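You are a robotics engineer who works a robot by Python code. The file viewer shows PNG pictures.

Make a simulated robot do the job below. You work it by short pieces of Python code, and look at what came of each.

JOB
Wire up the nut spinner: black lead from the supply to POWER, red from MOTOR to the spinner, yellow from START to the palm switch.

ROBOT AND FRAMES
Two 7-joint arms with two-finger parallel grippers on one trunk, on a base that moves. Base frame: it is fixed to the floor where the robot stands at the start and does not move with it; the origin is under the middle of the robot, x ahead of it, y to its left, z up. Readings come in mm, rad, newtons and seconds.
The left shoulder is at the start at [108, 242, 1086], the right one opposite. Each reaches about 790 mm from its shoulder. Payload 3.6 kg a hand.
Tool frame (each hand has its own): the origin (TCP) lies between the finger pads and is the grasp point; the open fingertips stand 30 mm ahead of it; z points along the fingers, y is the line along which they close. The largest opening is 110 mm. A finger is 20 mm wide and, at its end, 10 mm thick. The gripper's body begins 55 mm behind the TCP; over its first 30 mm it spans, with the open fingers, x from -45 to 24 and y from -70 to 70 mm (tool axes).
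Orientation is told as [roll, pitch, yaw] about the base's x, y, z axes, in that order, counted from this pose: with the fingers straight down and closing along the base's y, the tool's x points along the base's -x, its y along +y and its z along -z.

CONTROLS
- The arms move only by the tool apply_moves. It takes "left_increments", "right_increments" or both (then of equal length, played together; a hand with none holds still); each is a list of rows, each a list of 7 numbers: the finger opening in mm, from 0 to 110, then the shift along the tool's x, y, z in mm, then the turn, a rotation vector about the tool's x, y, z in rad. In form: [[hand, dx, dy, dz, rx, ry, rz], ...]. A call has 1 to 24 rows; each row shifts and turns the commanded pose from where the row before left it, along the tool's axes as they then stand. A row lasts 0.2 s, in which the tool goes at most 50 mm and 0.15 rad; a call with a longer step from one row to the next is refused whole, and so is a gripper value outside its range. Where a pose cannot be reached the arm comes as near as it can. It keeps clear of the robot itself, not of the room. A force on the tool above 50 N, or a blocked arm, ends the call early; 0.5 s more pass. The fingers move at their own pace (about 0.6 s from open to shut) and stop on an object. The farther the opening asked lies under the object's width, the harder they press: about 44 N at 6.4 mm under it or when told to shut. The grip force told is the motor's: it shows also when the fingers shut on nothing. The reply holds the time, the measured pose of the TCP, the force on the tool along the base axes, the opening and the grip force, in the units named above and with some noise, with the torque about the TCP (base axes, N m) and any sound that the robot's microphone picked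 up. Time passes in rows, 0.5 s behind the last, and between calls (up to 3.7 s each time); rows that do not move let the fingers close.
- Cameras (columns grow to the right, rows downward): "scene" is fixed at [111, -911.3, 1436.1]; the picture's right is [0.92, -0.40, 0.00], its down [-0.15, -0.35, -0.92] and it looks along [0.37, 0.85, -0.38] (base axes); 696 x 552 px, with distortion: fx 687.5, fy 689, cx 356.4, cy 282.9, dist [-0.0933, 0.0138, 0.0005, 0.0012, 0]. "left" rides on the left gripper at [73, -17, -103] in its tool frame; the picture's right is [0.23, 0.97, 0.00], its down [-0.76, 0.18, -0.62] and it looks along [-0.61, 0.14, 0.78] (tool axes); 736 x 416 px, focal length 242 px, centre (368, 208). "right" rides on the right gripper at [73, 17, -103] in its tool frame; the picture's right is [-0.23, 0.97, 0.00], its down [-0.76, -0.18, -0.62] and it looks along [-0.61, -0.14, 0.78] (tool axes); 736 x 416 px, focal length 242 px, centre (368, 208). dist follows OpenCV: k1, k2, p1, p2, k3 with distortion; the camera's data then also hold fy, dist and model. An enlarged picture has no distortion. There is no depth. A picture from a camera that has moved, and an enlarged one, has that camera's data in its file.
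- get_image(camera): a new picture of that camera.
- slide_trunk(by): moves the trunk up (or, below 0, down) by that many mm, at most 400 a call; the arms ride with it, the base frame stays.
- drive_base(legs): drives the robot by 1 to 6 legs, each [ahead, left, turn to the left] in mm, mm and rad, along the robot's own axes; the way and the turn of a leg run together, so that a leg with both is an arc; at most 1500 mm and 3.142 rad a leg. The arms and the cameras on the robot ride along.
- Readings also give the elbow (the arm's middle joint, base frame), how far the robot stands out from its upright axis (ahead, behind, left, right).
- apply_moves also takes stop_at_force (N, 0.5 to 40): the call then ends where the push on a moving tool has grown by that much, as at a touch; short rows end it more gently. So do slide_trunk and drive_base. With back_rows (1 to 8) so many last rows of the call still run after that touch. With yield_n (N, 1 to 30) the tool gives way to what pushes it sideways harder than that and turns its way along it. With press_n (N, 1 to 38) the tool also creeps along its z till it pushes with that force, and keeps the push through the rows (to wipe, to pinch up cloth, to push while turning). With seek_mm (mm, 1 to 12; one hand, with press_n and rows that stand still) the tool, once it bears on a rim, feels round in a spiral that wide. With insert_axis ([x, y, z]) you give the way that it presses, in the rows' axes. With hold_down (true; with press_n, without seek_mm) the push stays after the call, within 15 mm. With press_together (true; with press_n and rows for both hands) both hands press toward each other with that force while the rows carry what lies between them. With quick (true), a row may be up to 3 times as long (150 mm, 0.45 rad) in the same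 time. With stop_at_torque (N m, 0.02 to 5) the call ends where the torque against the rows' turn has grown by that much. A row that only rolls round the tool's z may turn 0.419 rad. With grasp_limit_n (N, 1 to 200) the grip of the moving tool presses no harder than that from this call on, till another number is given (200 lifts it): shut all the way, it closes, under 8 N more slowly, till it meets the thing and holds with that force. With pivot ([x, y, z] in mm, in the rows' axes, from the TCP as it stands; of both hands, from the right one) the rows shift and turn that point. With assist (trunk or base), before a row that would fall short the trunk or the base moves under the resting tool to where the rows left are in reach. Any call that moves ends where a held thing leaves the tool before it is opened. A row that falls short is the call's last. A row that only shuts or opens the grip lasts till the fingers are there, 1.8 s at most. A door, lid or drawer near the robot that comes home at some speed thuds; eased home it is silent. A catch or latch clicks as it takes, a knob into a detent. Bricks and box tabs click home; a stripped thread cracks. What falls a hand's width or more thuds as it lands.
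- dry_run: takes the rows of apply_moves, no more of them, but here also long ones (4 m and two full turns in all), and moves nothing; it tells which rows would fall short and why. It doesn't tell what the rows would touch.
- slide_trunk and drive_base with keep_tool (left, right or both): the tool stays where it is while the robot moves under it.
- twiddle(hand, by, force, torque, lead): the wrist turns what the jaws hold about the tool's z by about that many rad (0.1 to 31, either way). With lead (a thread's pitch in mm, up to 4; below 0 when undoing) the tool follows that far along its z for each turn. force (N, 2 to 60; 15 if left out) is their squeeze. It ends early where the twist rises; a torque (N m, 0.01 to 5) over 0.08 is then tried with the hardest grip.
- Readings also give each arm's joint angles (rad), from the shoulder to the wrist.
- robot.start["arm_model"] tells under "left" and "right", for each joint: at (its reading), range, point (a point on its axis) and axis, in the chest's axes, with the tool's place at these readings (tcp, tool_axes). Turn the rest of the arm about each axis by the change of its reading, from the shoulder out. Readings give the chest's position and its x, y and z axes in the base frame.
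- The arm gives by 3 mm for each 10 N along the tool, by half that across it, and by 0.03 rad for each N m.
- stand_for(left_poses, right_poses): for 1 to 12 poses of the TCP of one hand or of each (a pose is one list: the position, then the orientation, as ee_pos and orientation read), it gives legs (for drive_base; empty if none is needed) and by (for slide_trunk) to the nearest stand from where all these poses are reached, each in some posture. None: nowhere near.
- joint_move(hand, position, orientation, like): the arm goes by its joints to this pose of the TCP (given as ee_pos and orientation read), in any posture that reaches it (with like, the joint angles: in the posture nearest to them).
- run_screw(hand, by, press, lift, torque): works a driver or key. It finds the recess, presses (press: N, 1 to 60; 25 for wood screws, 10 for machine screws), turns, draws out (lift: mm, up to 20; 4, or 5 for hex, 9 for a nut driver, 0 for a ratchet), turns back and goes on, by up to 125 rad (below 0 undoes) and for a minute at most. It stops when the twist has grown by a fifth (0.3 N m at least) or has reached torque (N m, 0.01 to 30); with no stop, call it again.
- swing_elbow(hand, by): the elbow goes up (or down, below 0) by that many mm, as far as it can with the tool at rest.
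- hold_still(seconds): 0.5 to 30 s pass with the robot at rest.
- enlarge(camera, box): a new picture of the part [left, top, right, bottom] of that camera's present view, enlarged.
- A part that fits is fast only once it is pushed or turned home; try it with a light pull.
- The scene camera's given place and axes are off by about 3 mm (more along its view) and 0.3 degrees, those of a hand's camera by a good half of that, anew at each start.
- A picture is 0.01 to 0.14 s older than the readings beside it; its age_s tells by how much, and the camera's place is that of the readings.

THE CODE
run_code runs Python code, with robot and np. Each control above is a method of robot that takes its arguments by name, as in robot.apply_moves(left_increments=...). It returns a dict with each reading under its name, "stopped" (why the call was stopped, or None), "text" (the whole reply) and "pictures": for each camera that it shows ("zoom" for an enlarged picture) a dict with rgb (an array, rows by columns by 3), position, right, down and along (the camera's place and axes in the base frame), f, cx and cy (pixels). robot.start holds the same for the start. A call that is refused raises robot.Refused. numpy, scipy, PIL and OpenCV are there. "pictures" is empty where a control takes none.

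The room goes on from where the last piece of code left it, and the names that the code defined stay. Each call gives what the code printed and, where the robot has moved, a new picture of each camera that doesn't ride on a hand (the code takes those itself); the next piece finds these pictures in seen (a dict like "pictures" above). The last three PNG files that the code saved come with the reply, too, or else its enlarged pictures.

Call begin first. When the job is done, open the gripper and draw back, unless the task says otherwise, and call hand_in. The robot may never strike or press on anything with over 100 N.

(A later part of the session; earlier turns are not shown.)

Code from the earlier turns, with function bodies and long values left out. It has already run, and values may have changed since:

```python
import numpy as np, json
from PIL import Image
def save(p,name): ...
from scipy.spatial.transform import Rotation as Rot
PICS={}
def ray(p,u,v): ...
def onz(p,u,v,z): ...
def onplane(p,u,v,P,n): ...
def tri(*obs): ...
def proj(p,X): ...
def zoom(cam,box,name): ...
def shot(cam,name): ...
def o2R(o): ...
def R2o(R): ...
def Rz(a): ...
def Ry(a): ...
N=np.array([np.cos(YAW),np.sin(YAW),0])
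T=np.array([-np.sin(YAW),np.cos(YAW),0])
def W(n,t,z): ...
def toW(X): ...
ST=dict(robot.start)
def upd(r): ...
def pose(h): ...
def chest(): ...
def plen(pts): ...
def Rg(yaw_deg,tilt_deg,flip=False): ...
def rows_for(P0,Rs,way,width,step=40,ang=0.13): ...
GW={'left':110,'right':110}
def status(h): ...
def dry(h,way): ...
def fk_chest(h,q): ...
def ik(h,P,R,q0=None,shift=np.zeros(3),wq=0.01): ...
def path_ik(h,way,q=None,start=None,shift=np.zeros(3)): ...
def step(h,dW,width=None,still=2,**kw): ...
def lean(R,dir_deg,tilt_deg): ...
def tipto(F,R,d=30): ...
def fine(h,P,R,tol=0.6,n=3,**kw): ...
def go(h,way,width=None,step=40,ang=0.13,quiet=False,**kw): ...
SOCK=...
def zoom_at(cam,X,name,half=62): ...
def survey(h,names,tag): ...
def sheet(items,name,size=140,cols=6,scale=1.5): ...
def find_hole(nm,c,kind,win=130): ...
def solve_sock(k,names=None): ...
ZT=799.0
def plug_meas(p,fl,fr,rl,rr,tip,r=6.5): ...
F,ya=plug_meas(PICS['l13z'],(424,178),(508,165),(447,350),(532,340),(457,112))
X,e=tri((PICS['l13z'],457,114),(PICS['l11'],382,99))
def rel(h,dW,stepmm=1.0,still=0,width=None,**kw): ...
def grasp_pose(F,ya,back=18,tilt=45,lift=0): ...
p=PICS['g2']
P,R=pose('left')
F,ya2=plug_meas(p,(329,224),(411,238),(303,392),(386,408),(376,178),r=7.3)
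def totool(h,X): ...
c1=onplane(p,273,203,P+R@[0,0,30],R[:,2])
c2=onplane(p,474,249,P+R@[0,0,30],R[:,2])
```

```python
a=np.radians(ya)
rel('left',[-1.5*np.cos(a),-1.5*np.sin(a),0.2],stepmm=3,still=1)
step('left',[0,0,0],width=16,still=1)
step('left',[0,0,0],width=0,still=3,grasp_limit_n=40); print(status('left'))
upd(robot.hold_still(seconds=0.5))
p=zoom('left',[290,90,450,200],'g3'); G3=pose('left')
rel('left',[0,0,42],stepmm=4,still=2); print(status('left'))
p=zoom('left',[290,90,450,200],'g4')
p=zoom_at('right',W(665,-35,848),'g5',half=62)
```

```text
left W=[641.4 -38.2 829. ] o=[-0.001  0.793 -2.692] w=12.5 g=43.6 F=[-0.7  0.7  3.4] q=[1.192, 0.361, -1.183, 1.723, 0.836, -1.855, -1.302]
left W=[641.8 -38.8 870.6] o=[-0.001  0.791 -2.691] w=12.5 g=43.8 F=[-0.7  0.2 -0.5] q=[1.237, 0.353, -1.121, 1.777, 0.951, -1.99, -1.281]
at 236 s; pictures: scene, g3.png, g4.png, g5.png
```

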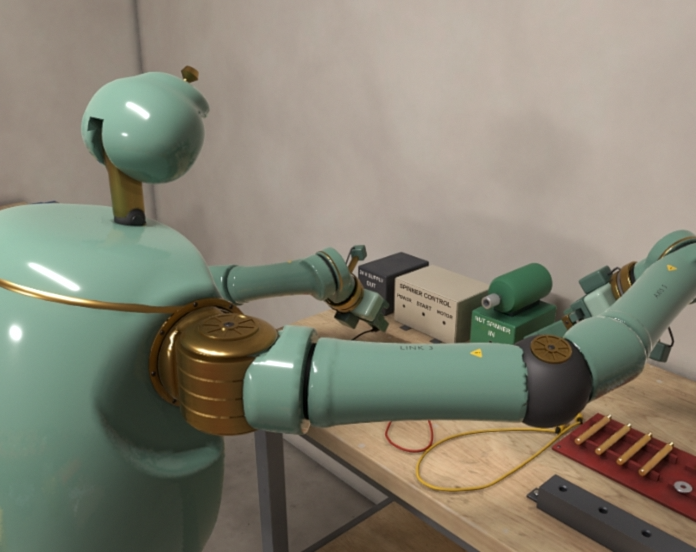

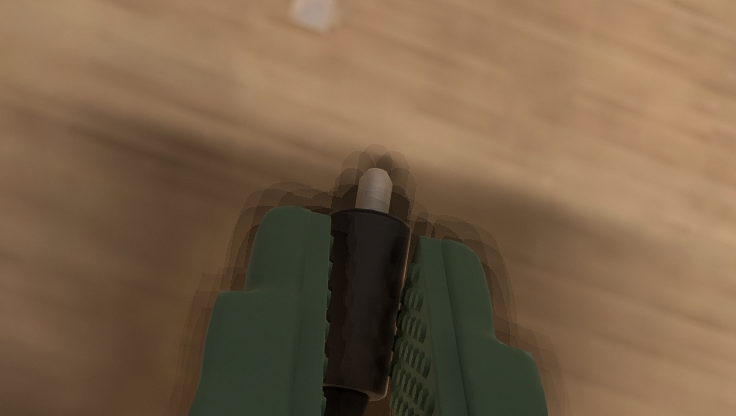

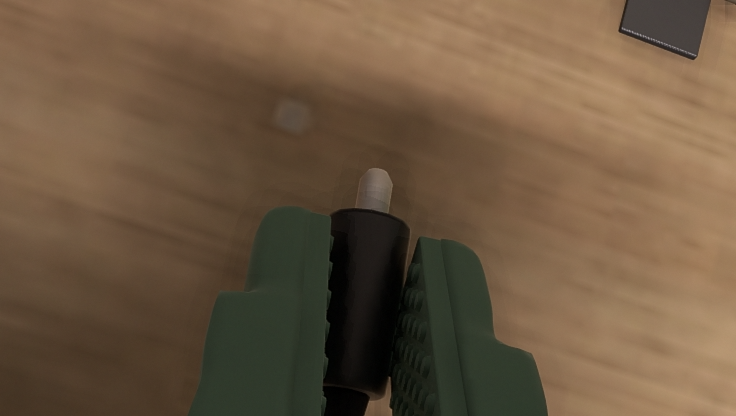

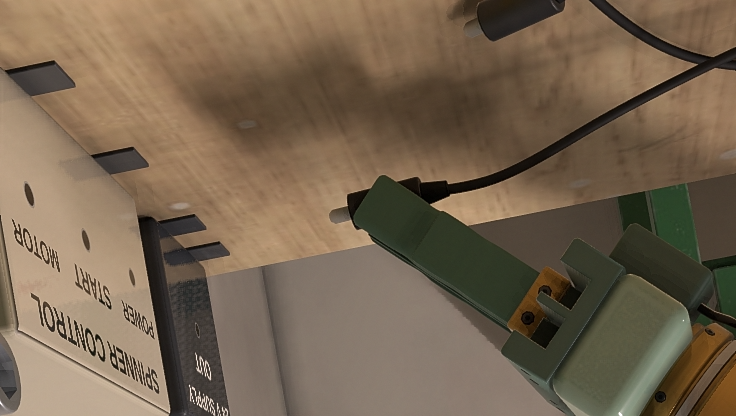

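```python
def tip_tool(p,G,u,v,r):
    P,R=G; X=onz(p,u,v,P[2]-29.3+r)   # plug axis height from the touch of the table
    return R.T@(X-P)
TIP=tip_tool(PICS['g3'],G3,376,168,7.0); print('tip',TIP)
P,R=G3; AX=R.T@(onz(PICS['g3'],376,168,P[2]-22.3)-onz(PICS['g3'],351,393,P[2]-22.3)); AX/=np.linalg.norm(AX); print('axis',AX,np.degrees(np.arcsin(AX[1])))
X,e=tri((PICS['g4'],376,168),(PICS['g5'],329,216)); print('tri tip',totool('left',X),e)
FY=0.3
def ins_pose(k,gap,tilt=45,dy=0,off=(0,0)):
    R=Rg(FY+dy,tilt,True); return SOCK[k]+W(-gap,off[0],off[1])-R@TIP,R
P,R=ins_pose('supply',40)
go('left',[(P+[0,0,10],R)],step=10,ang=0.05)
P,R=ins_pose('supply',8)
go('left',[(P,R)],step=8); fine('left',P,R,tol=0.6)
upd(robot.hold_still(seconds=0.5))
p=zoom('left',[310,100,434,170],'i1')
p=zoom_at('right',SOCK['supply']+W(-15,0,0),'i2',half=62)
```

```text
tip [15.241 -1.109 47.255]
axis [ 0.701 -0.053  0.711] -3.050460148910549
tri tip [13.756 -2.215 46.382] [0.86, 0.86]
left W=[687.3 107.1 880.9] o=[-0.001  0.783 -2.803] w=12.5 g=44.0 F=[-0.1 -0.6  0.2] q=[1.253, 0.726, -1.025, 1.744, 1.016, -1.506, -1.792] err [-0.8  0.7 -0.2] 0.003
left W=[719.7 108.  870.6] o=[-0.001  0.783 -2.803] w=12.5 g=44.5 F=[-0.7  0.1  0.4] q=[1.281, 0.654, -1.033, 1.58, 0.983, -1.414, -1.89] err [-0.5  1.6 -0.5] 0.003
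left W=[720.  106.1 871.3] o=[ 0.009  0.79  -2.805] w=12.5 g=44.1 F=[ 0.3 -0.3 -0.2] q=[1.278, 0.658, -1.033, 1.581, 0.981, -1.398, -1.899] err [-0.2 -0.3  0.2]
at 243 s; pictures: scene, i1.png, i2.png
```

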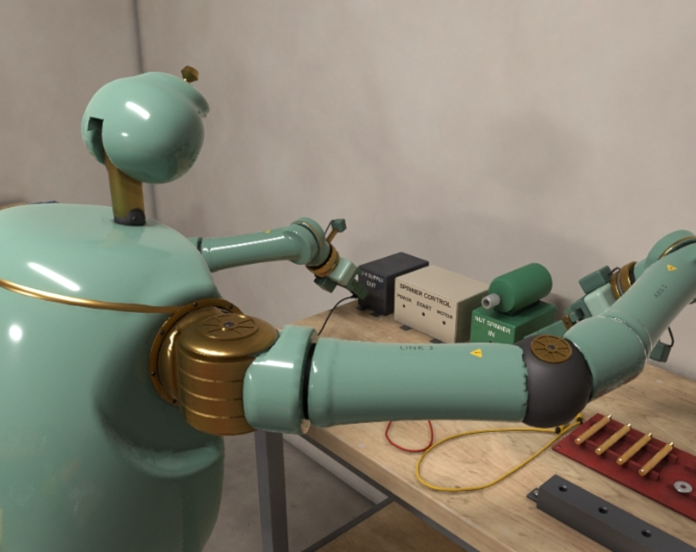

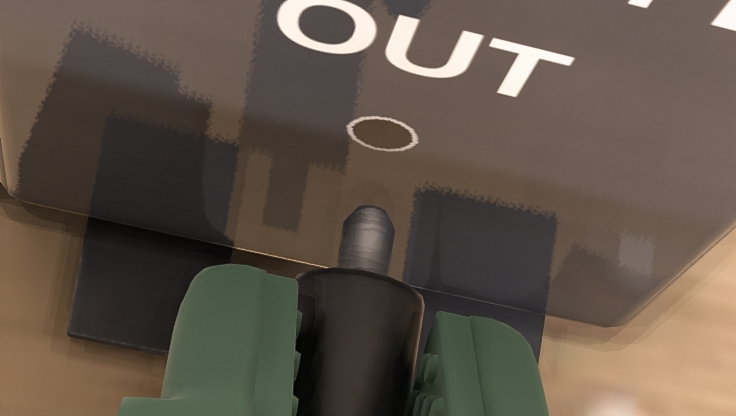

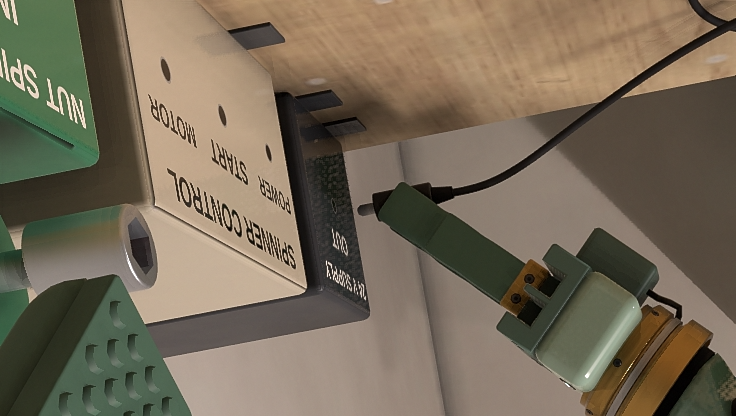

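```python
I1,I2=PICS['i1'],PICS['i2']
Xs,e=tri((I1,382.5,133.5),(I2,333,206)); print('sock',toW(Xs),e)
Xt,e=tri((I1,370,206),(I2,359,211)); print('tip',toW(Xt),e,totool('left',Xt))
P,R=pose('left'); Tm=P+R@TIP
print('model tip',toW(Tm),proj(I1,Tm),proj(I2,Tm),'back',proj(I1,Tm-25*N),proj(I2,Tm-40*N),'fwd',proj(I1,Tm+8*N),proj(I2,Tm+8*N))
print('model sock',proj(I1,SOCK['supply']),proj(I2,SOCK['supply']))
for k in ['power','start','motor']: print(k,proj(I2,SOCK[k]))
im=Image.open('i2.png').crop((300,160,470,256)).resize((1020,576),Image.BICUBIC); im=Image.fromarray(np.clip(np.asarray(im).astype(float)*1.6,0,255).astype('uint8')); im.save('crop.png')
```

```text
sock [774.741 108.067 844.219] [0.77, 0.77]
tip [763.289 108.73  849.051] [1.37, 1.37] [14.821 -2.353 46.487]
model tip [764.128 107.484 848.816] [378.279 214.851] [354.39  211.721] back [340.858 437.731] [434.843 196.334] fwd [389.929 145.462] [338.357 214.788]
model sock [386.807 144.234] [337.884 214.223]
power [272.234 162.508]
start [225.655 125.878]
motor [168.331  80.843]
at 243 s; pictures: crop.png
```

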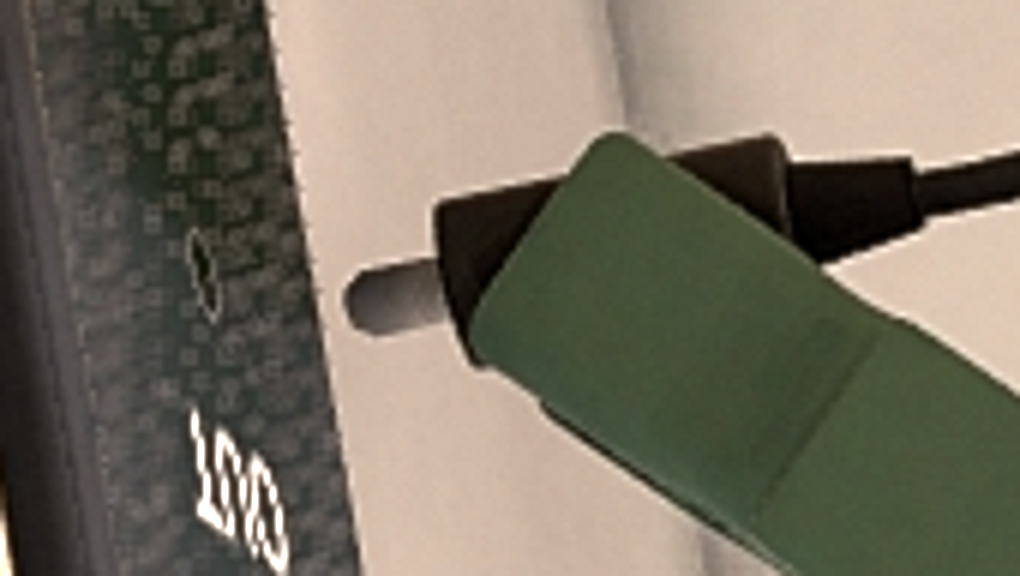

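```python
def turn_about_tip(h,dyaw_deg,dpitch_deg=0):
    P,R=pose(h); Rn=Rz(np.radians(dyaw_deg))@Rot.from_rotvec(-T*np.radians(dpitch_deg)).as_matrix()@R
    d=R.T@((P+R@TIP-Rn@TIP)-P); rv=Rot.from_matrix(R.T@Rn).as_rotvec()
    upd(robot.apply_moves(**{h+'_increments':[[GW[h]]+list(map(float,d))+list(map(float,rv)),[GW[h],0,0,0,0,0,0]]}))
def crop(nm,c,name,w=120,h=68,k=8,gain=1.0):
    x0,y0=int(c[0]-w/2),int(c[1]-h/2)
    im=np.asarray(Image.open(nm+'.png').crop((x0,y0,x0+w,y0+h)).resize((w*k,h*k),Image.BICUBIC)).astype(float)
    Image.fromarray(np.clip(im*gain,0,255).astype('uint8')).save(name); print(name,'origin',x0,y0,'scale',k); return lambda u,v:(x0+u/k,y0+v/k)
turn_about_tip('left',-1.0)
rel('left',[7,-0.6,-4.8],stepmm=2,still=3); print(status('left'))
p=zoom('left',[310,100,434,170],'i1')
p=zoom_at('right',SOCK['supply']+W(-15,0,0),'i2',half=62)
cr=crop('i2',proj(p,SOCK['supply']+W(-12,0,-2)),'crop.png',gain=1.7)
```

```text
left W=[726.4 105.6 867.1] o=[ 0.002  0.792 -2.823] w=12.5 g=44.2 F=[-0.5  0.4  0.6] q=[1.279, 0.648, -1.037, 1.545, 0.97, -1.36, -1.941]
crop.png origin 307 171 scale 8
at 245 s; pictures: scene, i1.png, i2.png, crop.png
```

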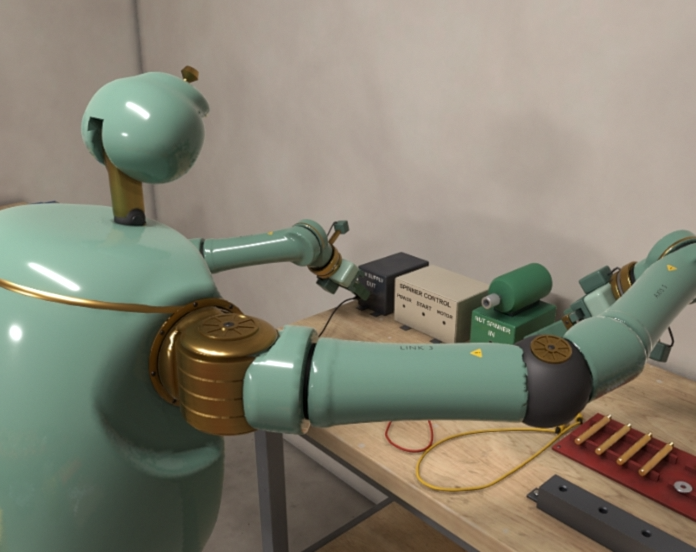

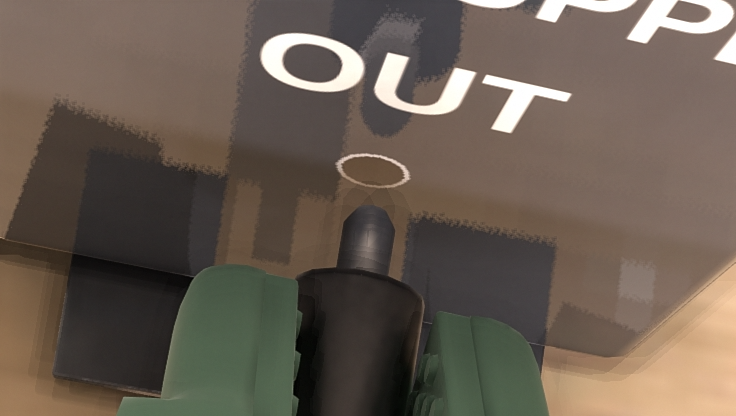

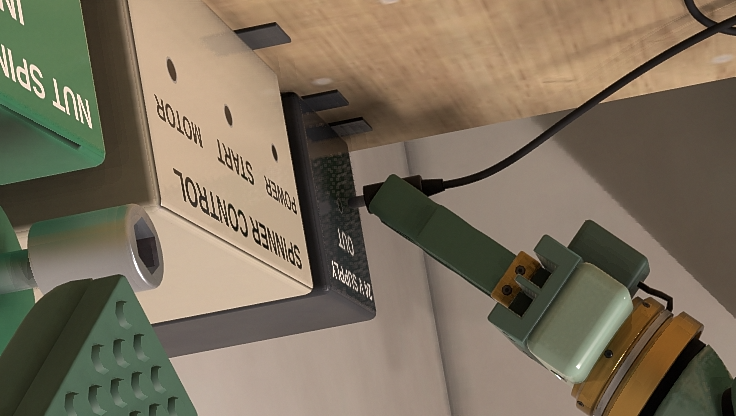

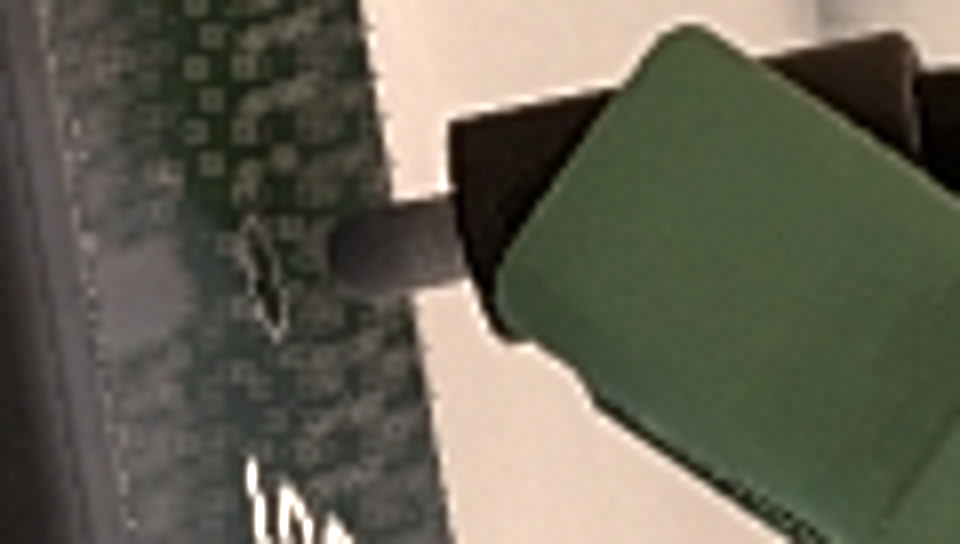

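```python
P0=pose('left')[0]
for i in range(9):
    r=rel('left',[2,0,0],stepmm=1,still=2,stop_at_force=14)
    print(toW(pose('left')[0]-P0).round(1),toW(np.array(ST['left_ft_force'])).round(1),ST['left_torque'])
    if r['stopped'] or toW(np.array(ST['left_ft_force']))[0]<-14: break
p=zoom('left',[310,100,434,170],'i1')
p=zoom_at('right',SOCK['supply']+W(-15,0,0),'i2',half=62)
cr=crop('i2',proj(p,SOCK['supply']+W(-12,0,-2)),'crop.png',gain=1.7)
```

```text
[2.  0.7 0.2] [-0.5 -0.2 -0.5] [-0.02, 0.01, 0.0]
[5.  0.8 0.2] [-0.8  1.6 -0.9] [-0.02, 0.09, 0.04]
[ 7.2  1.  -0.9] [-3.2  2.7 -2.2] [0.02, 0.11, 0.07]
[ 8.   0.9 -1.5] [-4.3  1.5 -2.6] [-0.04, 0.16, 0.06]
[ 9.1  0.1 -0.7] [-6.2  2.2 -1.4] [0.02, 0.22, 0.08]
[ 9.   1.8 -0.9] [-7.9  1.3 -1.7] [-0.06, 0.25, 0.04]
[11.   1.3 -0.6] [-12.1   2.5  -1.1] [-0.06, 0.32, 0.13]
['heard: snap']
[12.9  1.3 -0.3] [-9.8  3.5 -0.7] [-0.06, 0.26, 0.14]
[12.8  0.6 -0.8] [-12.    3.9  -1.1] [-0.03, 0.29, 0.11]
crop.png origin 302 182 scale 8
at 254 s; pictures: scene, i1.png, i2.png, crop.png
```

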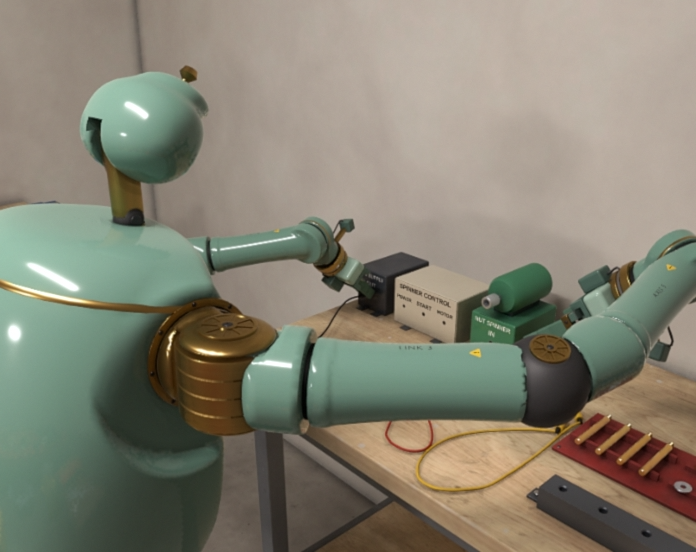

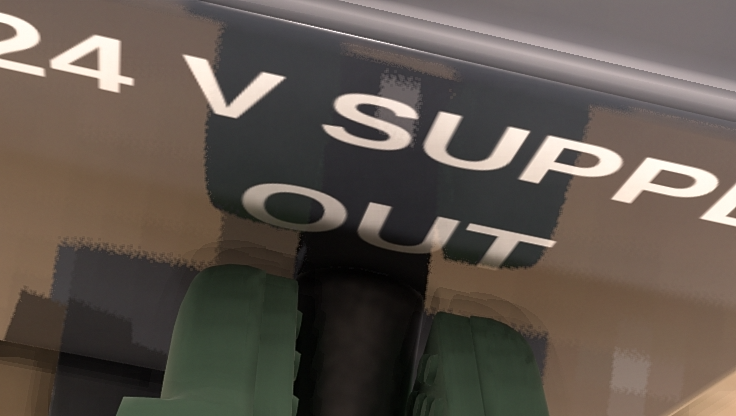

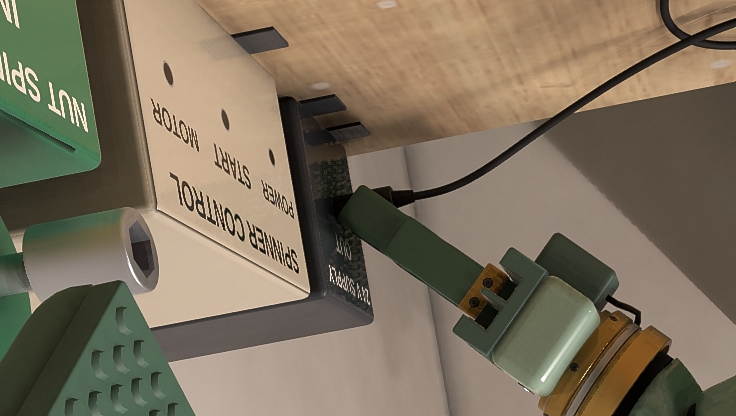

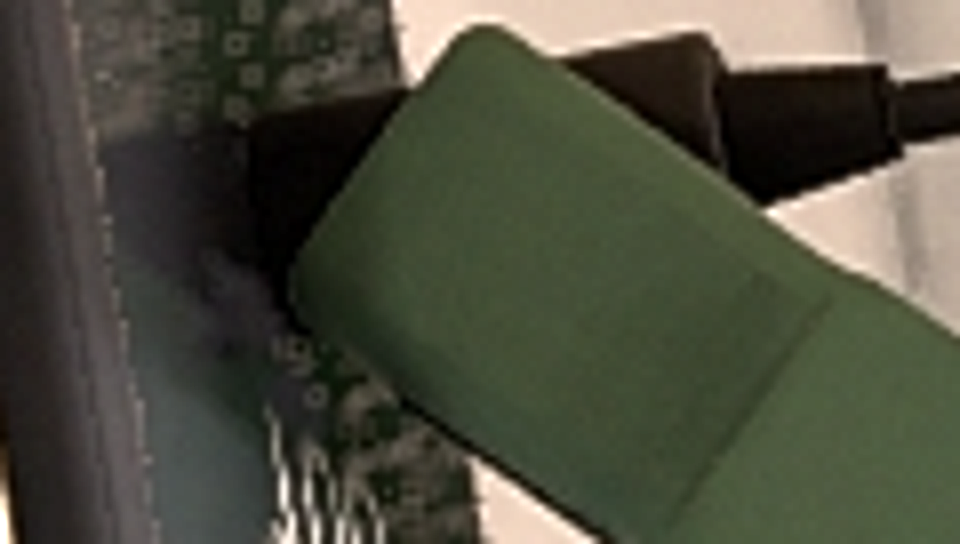

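```python
def Fw(h): return toW(np.array(ST[h+'_ft_force']))
def rep(h,P0): print('  d',toW(pose(h)[0]-P0).round(1),'F',Fw(h).round(1))
rel('left',[3,0,0],still=3); rep('left',P0)
def unload(h,P0,target=0.0):
    for i in range(8):
        f=Fw(h)-np.array([target,0,0])
        if abs(f[0])<1.2 and np.abs(f[1:]).max()<1.5: break
        d=np.clip(f*np.array([0.28,0.15,0.2]),-4,4)
        rel(h,d,stepmm=2,still=3); rep(h,P0)
unload('left',P0)
print('pull'); unload('left',P0,target=3.0)
print('relax'); unload('left',P0,target=-1.0)
```

```text
d [13.   0.5 -0.6] F [-20.2   3.3  -0.7]
  d [12.9  0.5 -0.8] F [-10.3   0.8  -1. ]
  d [12.7  0.6 -1.1] F [-2.2  1.4  0.4]
  d [12.5  0.6 -1.2] F [1.7 1.9 1.3]
  d [12.5  0.7 -1.2] F [ 0.8 -0.8  2.6]
  d [12.5  0.8 -1.1] F [-2.3 -0.3 -0.9]
  d [12.5  0.8 -1.1] F [-0.3 -1.7 -1.9]
  d [12.5  0.8 -1.2] F [ 0.4 -1.8  1.8]
  d [12.4  0.8 -1.2] F [ 1.3 -1.9  2. ]
pull
  d [12.5  0.8 -1.1] F [-1.4 -1.3  0.4]
  d [12.5  0.6 -1.2] F [ 3.   0.9 -0.9]
relax
  d [12.5  0.7 -1.1] F [ 0.5  1.7 -0.3]
  d [12.5  0.6 -1.1] F [ 0.   2.5 -0.7]
  d [12.6  0.6 -1.1] F [-2.   1.4 -0.5]
at 268 s; pictures: scene
```

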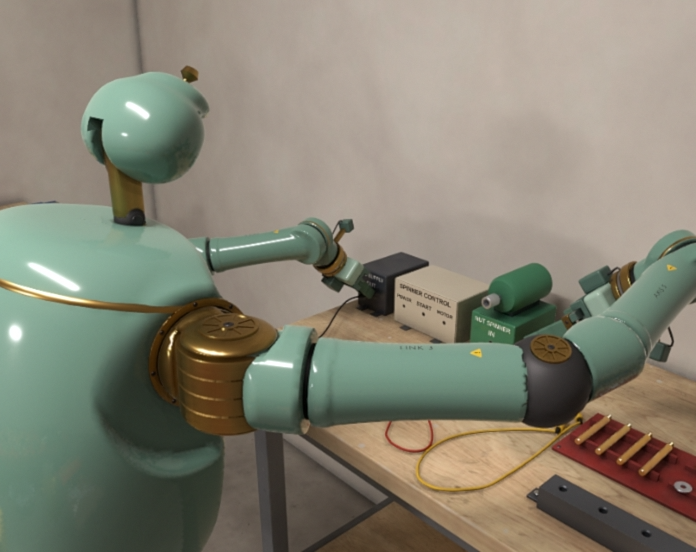

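```python
SEAT={'supply':pose('left')[0]+pose('left')[1]@TIP}
print('tip when seated',toW(SEAT['supply']))
step('left',[0,0,0],width=30,still=2)
rel('left',[-20,0,35],stepmm=8,still=1)
p=zoom_at('right',SOCK['supply']+W(-15,0,0),'i2',half=62)
cr=crop('i2',proj(p,SOCK['supply']+W(-12,0,-2)),'crop.png',gain=1.7)
go('left',[(W(640,20,940),Rg(0,40,True)),(W(600,-60,930),Rg(0,35,True))],width=60,step=25)
upd(robot.hold_still(seconds=0.5))
p=shot('left','l14')
```

```text
tip when seated [783.311 106.716 843.611]
crop.png origin 306 175 scale 8
left W=[601.4 -58.9 930.9] o=[ 0.002  0.609 -2.809] w=59.4 g=0.1 F=[-0.4  0.4 -0.6] q=[1.484, 0.38, -1.185, 1.868, 1.482, -2.162, -1.145] err [1.4 1.1 0.9] 0.003
at 273 s; pictures: scene, i2.png, crop.png, l14.png
```

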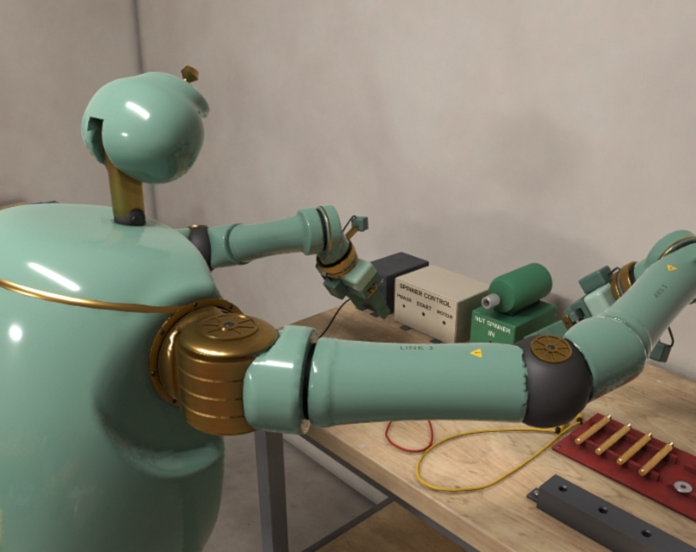

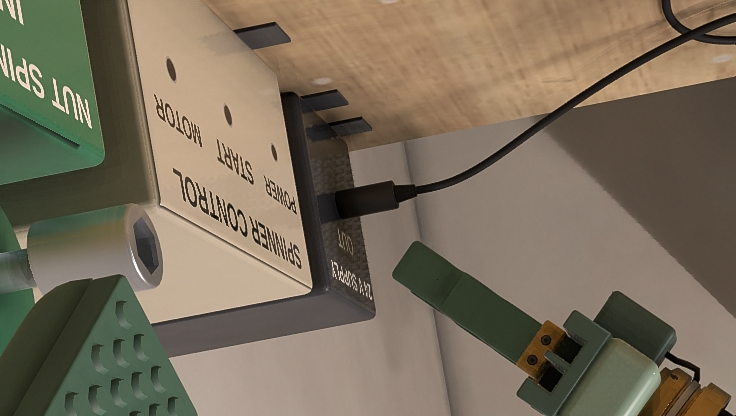

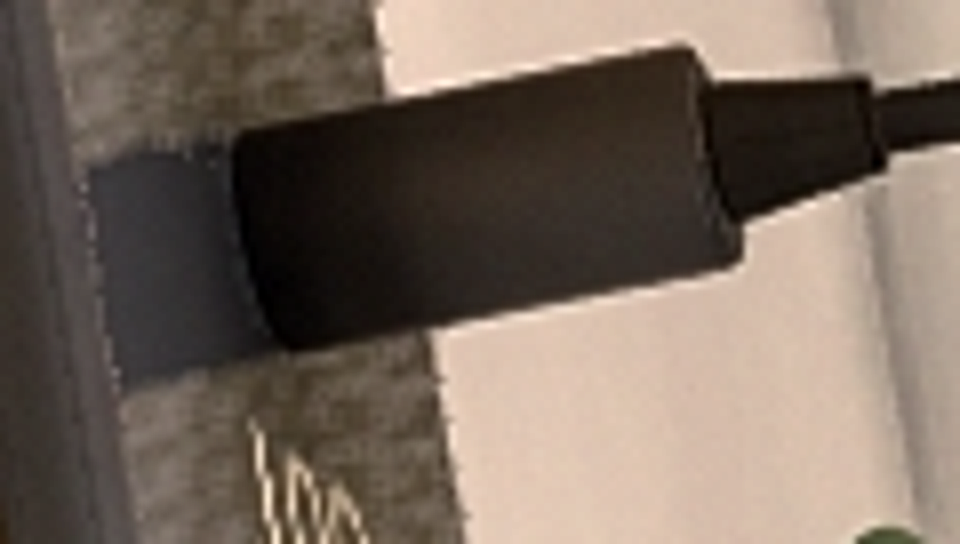

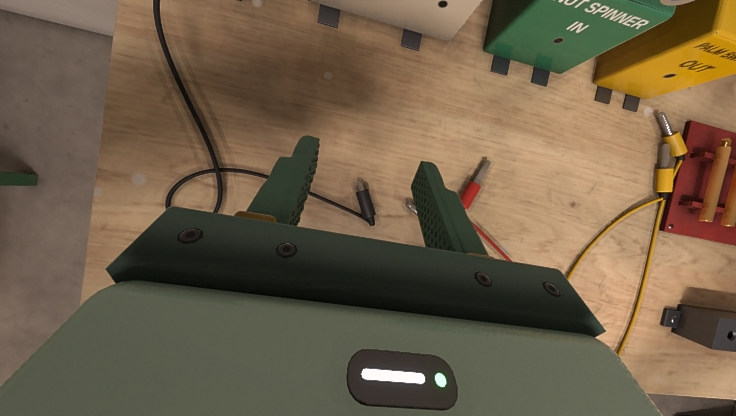

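```python
p=PICS['l14']; a=toW(onz(p,362,180,806.5)); b=toW(onz(p,371,220,806.5)); print(a,b)
ya=np.degrees(np.arctan2(*(a-b)[1::-1])); print(ya)
F=a-10*np.array([np.cos(np.radians(ya)),np.sin(np.radians(ya)),0])
ZT=799.5
P,R=grasp_pose(F,ya,back=25,lift=30)
go('left',[(P+[0,0,30],R),(P,R)],width=36,step=20)
upd(robot.hold_still(seconds=0.5))
p=zoom('left',[280,110,460,212],'g1')
```

```text
[616.857 -65.911 806.5  ] [577.528 -82.919 806.5  ]
23.385985797336776
left W=[570.3 -87.2 857.1] o=[-0.005  0.789 -2.41 ] w=35.4 g=0.1 F=[-0.2  0.5 -0.2] q=[1.478, 0.194, -1.529, 1.785, 1.428, -2.44, -0.363] err [-1.4 -1.7 -0.7] 0.007
at 275 s; pictures: scene, g1.png
```

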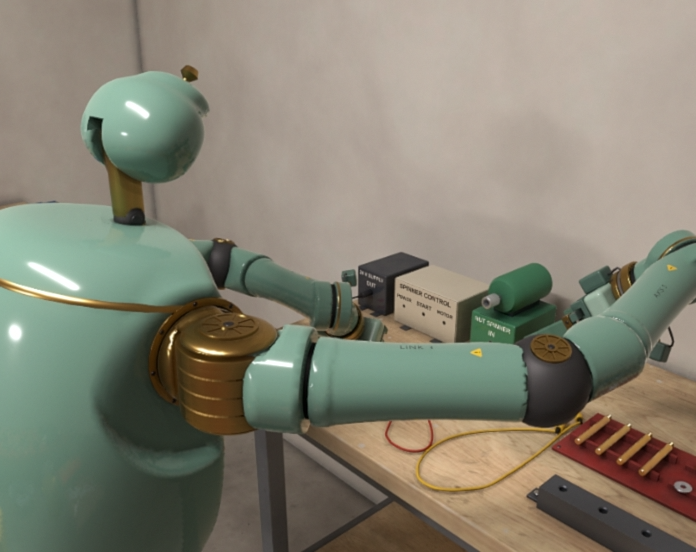

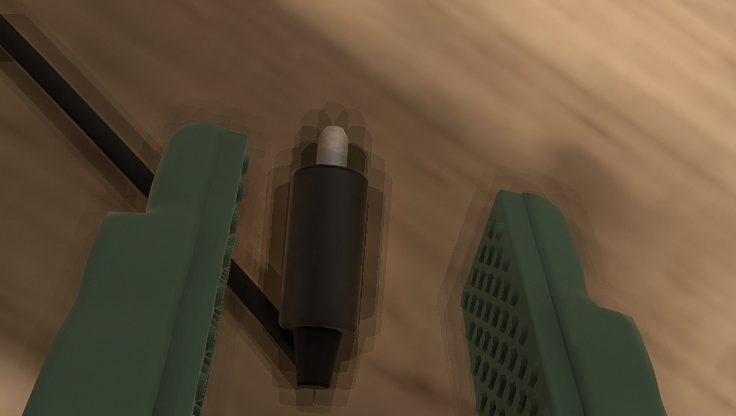

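```python
p=PICS['g1']
F,ya=plug_meas(p,(294,172),(367,181),(280,325),(355,334),(334,126),r=7)
a=np.radians(ya); ax=np.array([np.cos(a),np.sin(a),0]); lt=np.array([-np.sin(a),np.cos(a),0])
for u,v in [(140,178),(240,283),(280,333)]:
    c=toW(onz(p,u,v,ZT+2.3))-F; print('cord back,left',round(-c@ax,1),round(c@lt,1))
P,R=grasp_pose(F,ya,back=7,lift=18)
go('left',[(P,R)],width=21,step=8); fine('left',P,R,tol=1.0)
rel('left',[0,0,-22],stop_at_force=2.5); print(status('left'))
p=zoom('left',[290,90,450,200],'g2')
```

```text
front [606.  -67.  806.5] rear [580.9 -80.3 806.5] tip [614.4 -62.3 806.5] dia 13.5 13.6 len 28.5 pin 9.6 yaw 27.9 28.2
cord back,left 3.1 34.3
cord back,left 20.5 14.6
cord back,left 29.0 6.5
left W=[588.4 -76.7 847.2] o=[-0.002  0.787 -2.315] w=21.2 g=0.1 F=[-0.9 -0.3  0. ] q=[1.468, 0.183, -1.525, 1.691, 1.405, -2.416, -0.353] err [1.  0.3 1.4] 0.005
left W=[587.  -76.5 845.5] o=[ 0.001  0.778 -2.32 ] w=21.2 g=0.0 F=[-0.2  0.6  0.2] q=[1.468, 0.187, -1.522, 1.698, 1.403, -2.405, -0.363] err [-0.4  0.4 -0.3]
["stopped in row 20 (left hand): the force on the tool changed by as much as was asked; the commanded pose now lies on the row's line, as far along as the tool got"]
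left W=[587.3 -77.5 828.4] o=[ 0.002  0.78  -2.318] w=21.2 g=0.1 F=[ 0.4 -0.8 -0.5] q=[1.44, 0.183, -1.541, 1.672, 1.337, -2.349, -0.394]
at 282 s; pictures: scene, g2.png
```

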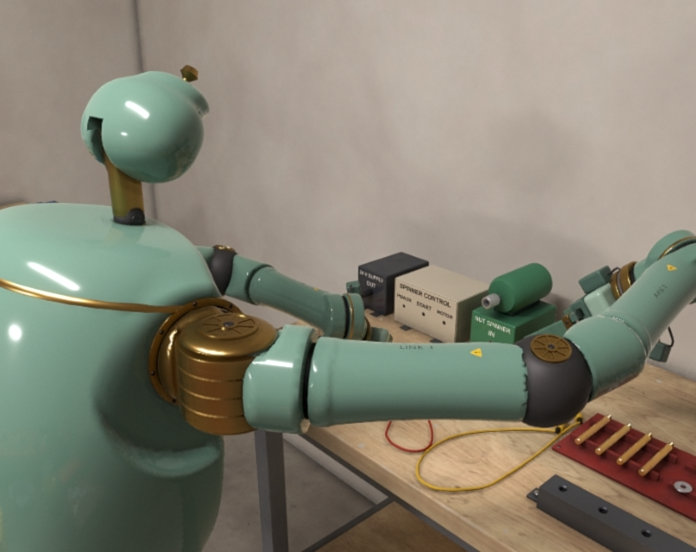

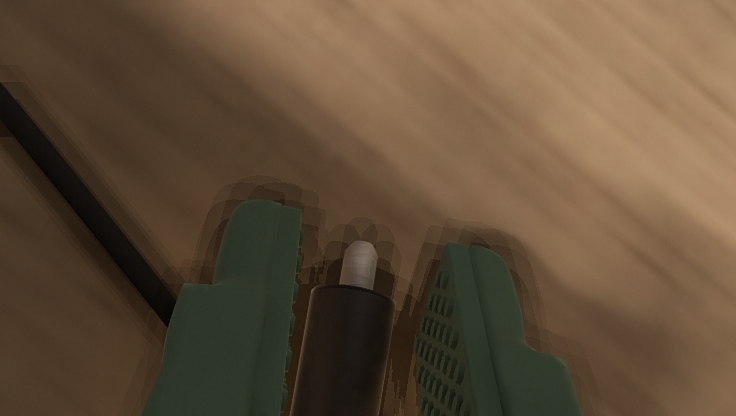

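```python
rel('left',[0,0,0.3])
step('left',[0,0,0],width=0,still=3,grasp_limit_n=40); print(status('left'))
rel('left',[0,0,12],stepmm=4)
P,R=grasp_pose(np.array([705,-15,0]),-8,back=7,lift=12)
go('left',[(P,R)],step=8,ang=0.06)
p=shot('left','l15')
rel('left',[0,0,-16],stop_at_force=2.5); print(status('left'))
step('left',[0,0,0],width=22,still=3)
upd(robot.hold_still(seconds=1))
p=zoom('left',[290,110,450,220],'g2')
```

```text
left W=[587.4 -76.9 830.1] o=[ 0.    0.78 -2.32] w=12.4 g=43.5 F=[ 0.5 -0.1 -0.1] q=[1.44, 0.183, -1.541, 1.672, 1.337, -2.351, -0.396]
left W=[683.1 -11.5 840.3] o=[ 0.004  0.789 -2.947] w=12.4 g=44.3 F=[ 0.8  0.9 -0.1] q=[1.529, 0.543, -1.539, 1.648, 0.948, -1.285, -1.578] err [-1.   0.6  0.5] 0.005
["stopped in row 15 (left hand): the force on the tool changed by as much as was asked; the commanded pose now lies on the row's line, as far along as the tool got"]
left W=[684.3 -11.8 829. ] o=[ 0.006  0.787 -2.944] w=12.4 g=44.0 F=[ 0.4 -0.4  0. ] q=[1.508, 0.536, -1.546, 1.632, 0.916, -1.264, -1.576]
at 294 s; pictures: scene, l15.png, g2.png
```

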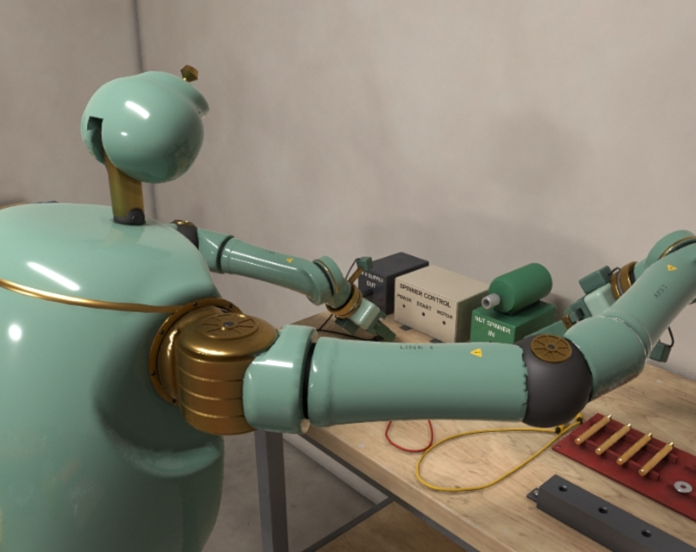

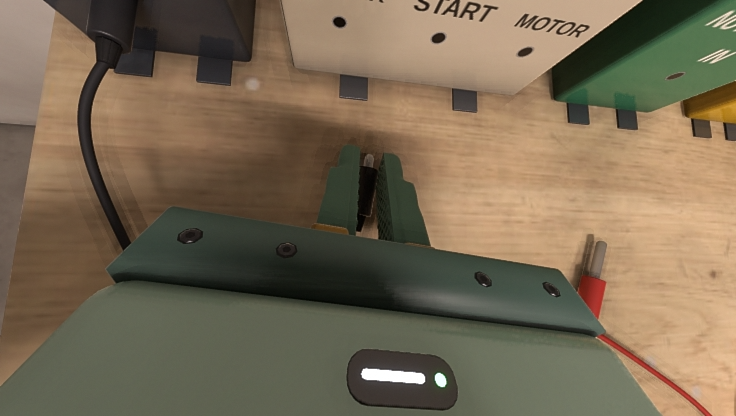

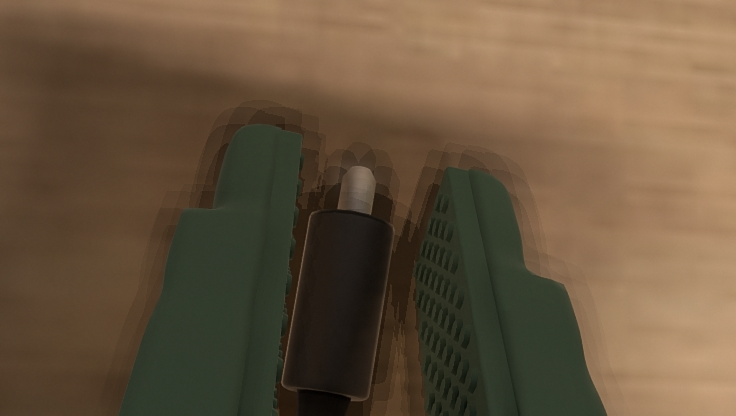

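```python
p=PICS['g2']
F,ya=plug_meas(p,(310,215),(394,227),(282,387),(368,400),(360,166),r=7)
print(totool('left',W(*F)))
a=np.radians(-8)
rel('left',[-12.5*np.cos(a),-12.5*np.sin(a),0.3],stepmm=2,still=2,width=26); print(status('left'))
p=zoom('left',[290,90,450,200],'g2')
p=zoom_at('right',W(680,-10,810),'i2',half=62)
```

```text
front [704.3 -13.7 806.5] rear [675.8 -10.  806.5] tip [713.6 -14.7 806.5] dia 14.0 14.0 len 28.7 pin 9.4 yaw -7.4 -7.1
[ 0.225 -1.311 31.763]
left W=[670.6 -10.4 826.7] o=[ 0.004  0.79  -2.948] w=26.4 g=0.1 F=[0.4 0.4 1.4] q=[1.499, 0.562, -1.548, 1.693, 0.908, -1.295, -1.541]
at 296 s; pictures: scene, g2.png, i2.png
```

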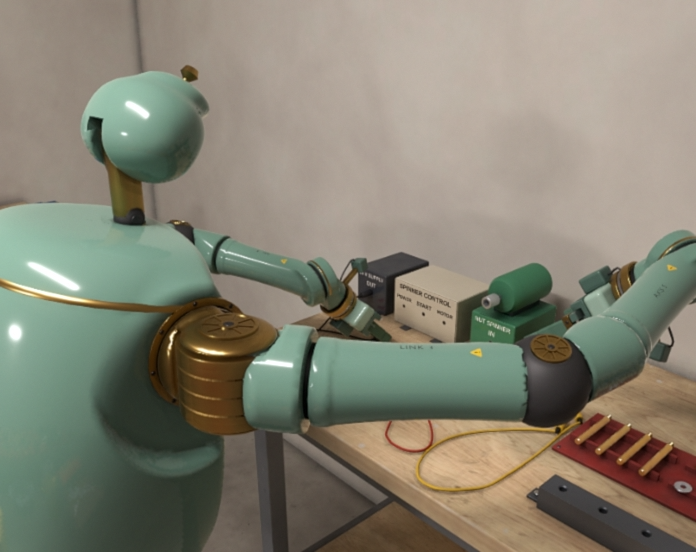

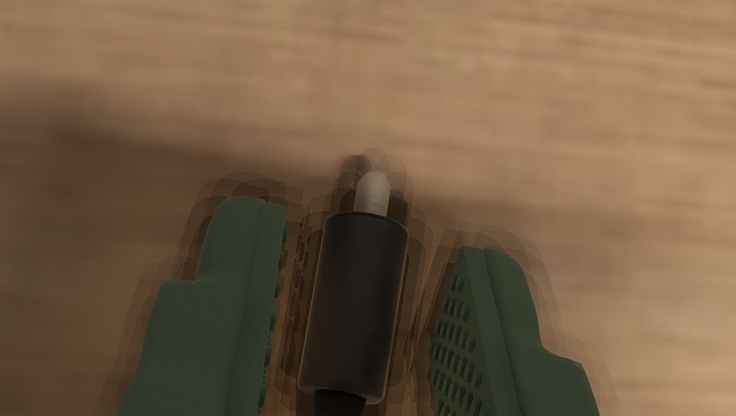

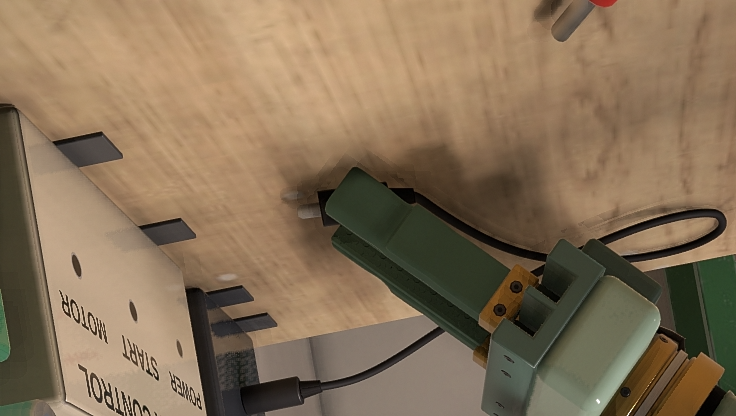

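```python
rel('left',[0,0,1.0])
step('left',[0,0,0],width=16,still=1)
step('left',[0,0,0],width=0,still=3,grasp_limit_n=40); print(status('left'))
p=zoom('left',[290,90,450,200],'g3'); G3=pose('left')
rel('left',[0,0,30],stepmm=4,still=1)
for k in ['supply','power','start','motor']:
    w=toW(SOCK[k]); SOCK[k]=W(w[0]+1.3,w[1]-0.7,844.0)
P,R=ins_pose('power',30,dy=-1)
go('left',[(P,R)],step=8,ang=0.05)
P,R=ins_pose('power',6,dy=-1)
go('left',[(P,R)],step=6); fine('left',P,R,tol=0.8)
def look(k,h='left',o='right',gain=1.2,back=12):
    upd(robot.hold_still(seconds=0.5))
    p=zoom(h,[310,90,434,160] if BIG else [310,100,434,170],'i1')
    p=zoom_at(o,SOCK[k]+W(-15,0,0),'i2',half=62)
    return crop('i2',proj(p,SOCK[k]+W(-back,0,0)),'crop.png',w=160,h=90,k=6,gain=gain)
BIG=False
cr=look('power')
```

```text
left W=[669.7 -10.  829.9] o=[ 0.006  0.787 -2.947] w=12.1 g=44.1 F=[ 0.6  0.2 -0.3] q=[1.503, 0.562, -1.546, 1.696, 0.915, -1.3, -1.541]
left W=[701.2   6.1 866.5] o=[-0.001  0.784 -2.822] w=12.1 g=44.2 F=[-0.1  0.7 -0.5] q=[1.574, 0.524, -1.506, 1.597, 1.026, -1.401, -1.506] err [ 1.2 -0.5 -0.1] 0.002
left W=[724.8   5.9 866.9] o=[-0.001  0.784 -2.825] w=12.1 g=44.0 F=[ 0.1  0.1 -0.6] q=[1.583, 0.478, -1.497, 1.48, 1.031, -1.339, -1.588] err [ 0.8 -0.7  0.3] 0.003
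left W=[724.5   6.1 866.7] o=[-0.001  0.784 -2.825] w=12.1 g=43.6 F=[-0.6  0.2  0.1] q=[1.581, 0.483, -1.499, 1.485, 1.03, -1.337, -1.587] err [ 0.5 -0.5  0.1]
crop.png origin 279 172 scale 6
at 304 s; pictures: scene, i1.png, i2.png, crop.png
```

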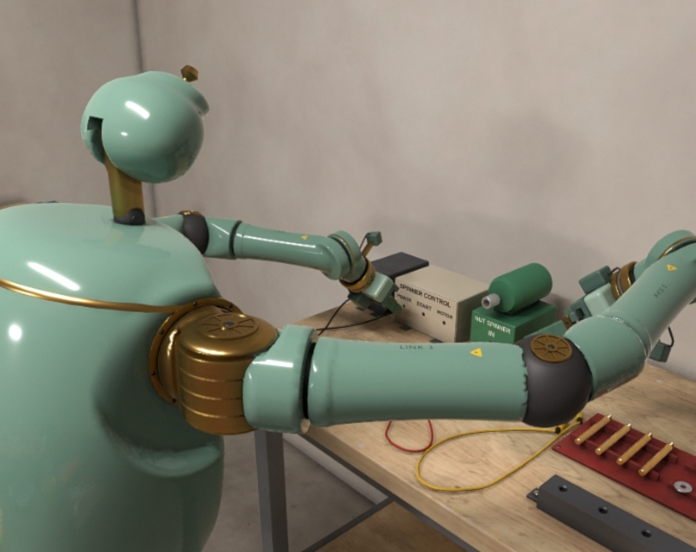

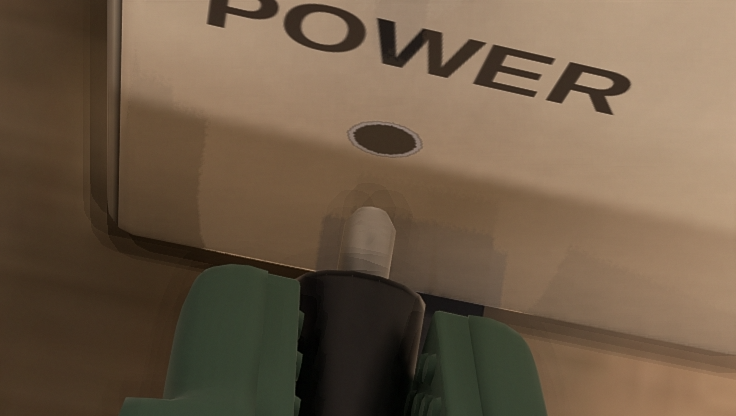

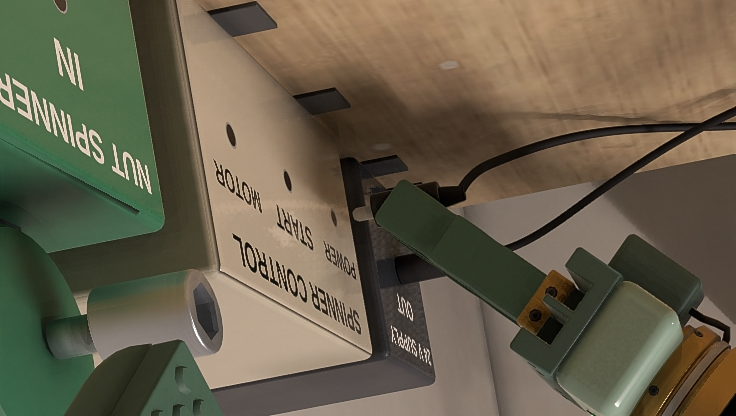

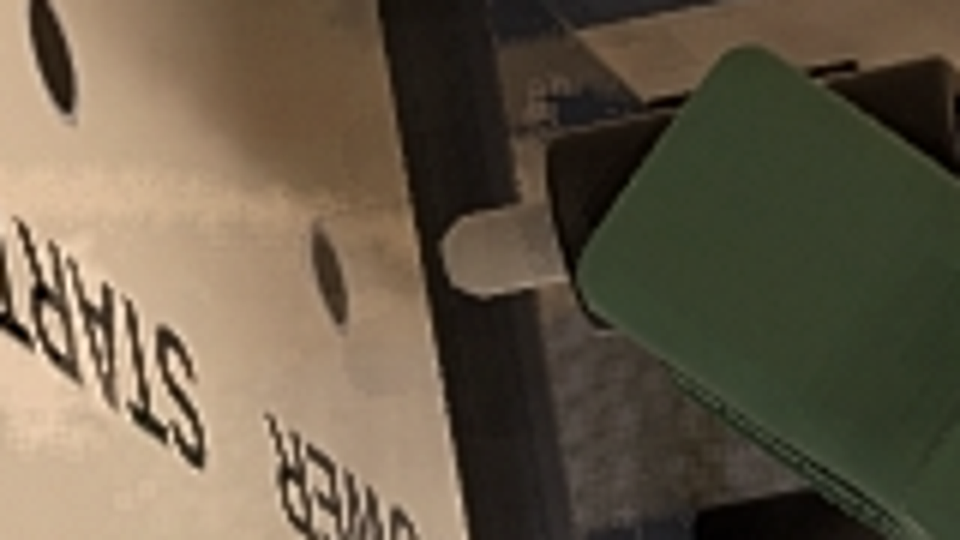

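```python
def offset(s1,t1,s2,t2):
    Xs,e1=tri((PICS['i1'],*s1),(PICS['i2'],*s2)); Xt,e2=tri((PICS['i1'],*t1),(PICS['i2'],*t2))
    d=toW(Xs-Xt); print('sock',toW(Xs).round(1),e1,'tip',toW(Xt).round(1),e2,'diff',d.round(2)); return d
d=offset((384.5,138.5),(372,207),cr(329,274),cr(443,259))
def push(h,total,fmax=20,inc=2.0):
    P0=pose(h)[0]; snap=False
    for i in range(int(total/inc)+6):
        f=Fw(h); lat=np.clip(np.array([0,f[1]*0.12,f[2]*0.14]),-0.6,0.6)*(np.abs(f)>1.5) if i else np.zeros(3)
        r=rel(h,np.array([inc,0,0])+lat,stepmm=1.05,still=3,stop_at_force=15); rep(h,P0)
        if 'heard' in r['text']: snap=True
        if r['stopped'] or Fw(h)[0]<-fmax+3: break
    return P0,snap
if np.abs(d[1:]).max()<1.5:
    rel('left',[d[0]-2,d[1],d[2]],stepmm=2,still=2)
    P0,snap=push('left',14)
cr=look('power')
```

```text
sock [774.6   6.5 843.2] [2.02, 2.02] tip [766.6   6.8 843.5] [1.99, 1.99] diff [ 7.97 -0.25 -0.32]
  d [ 2.4 -0.9 -1.4] F [-0.6  0.2 -0.2]
  d [ 4.4  0.6 -1.5] F [-2.1  0.4 -0.6]
  d [ 5.7 -0.6 -1.1] F [-3.7  0.1 -0.6]
  d [ 5.8  0.3 -0.3] F [-5.7  1.  -0.7]
  d [ 7.3 -1.5 -0.5] F [-6.6  2.2  1.2]
  d [ 7.5 -1.1 -0.2] F [-8.5  0.8 -1.3]
['heard: snap']
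  d [10.8 -0.2 -1.1] F [-8.8  0.8 -0.5]
  d [12.7  0.6 -2. ] F [-9.4  0.2 -1.4]
  d [12.8  0.7 -1.8] F [-13.7   0.9  -1.2]
  d [12.9  0.6 -1.7] F [-19.2   0.6  -0.3]
crop.png origin 287 167 scale 6
at 317 s; pictures: scene, i1.png, i2.png, crop.png
```

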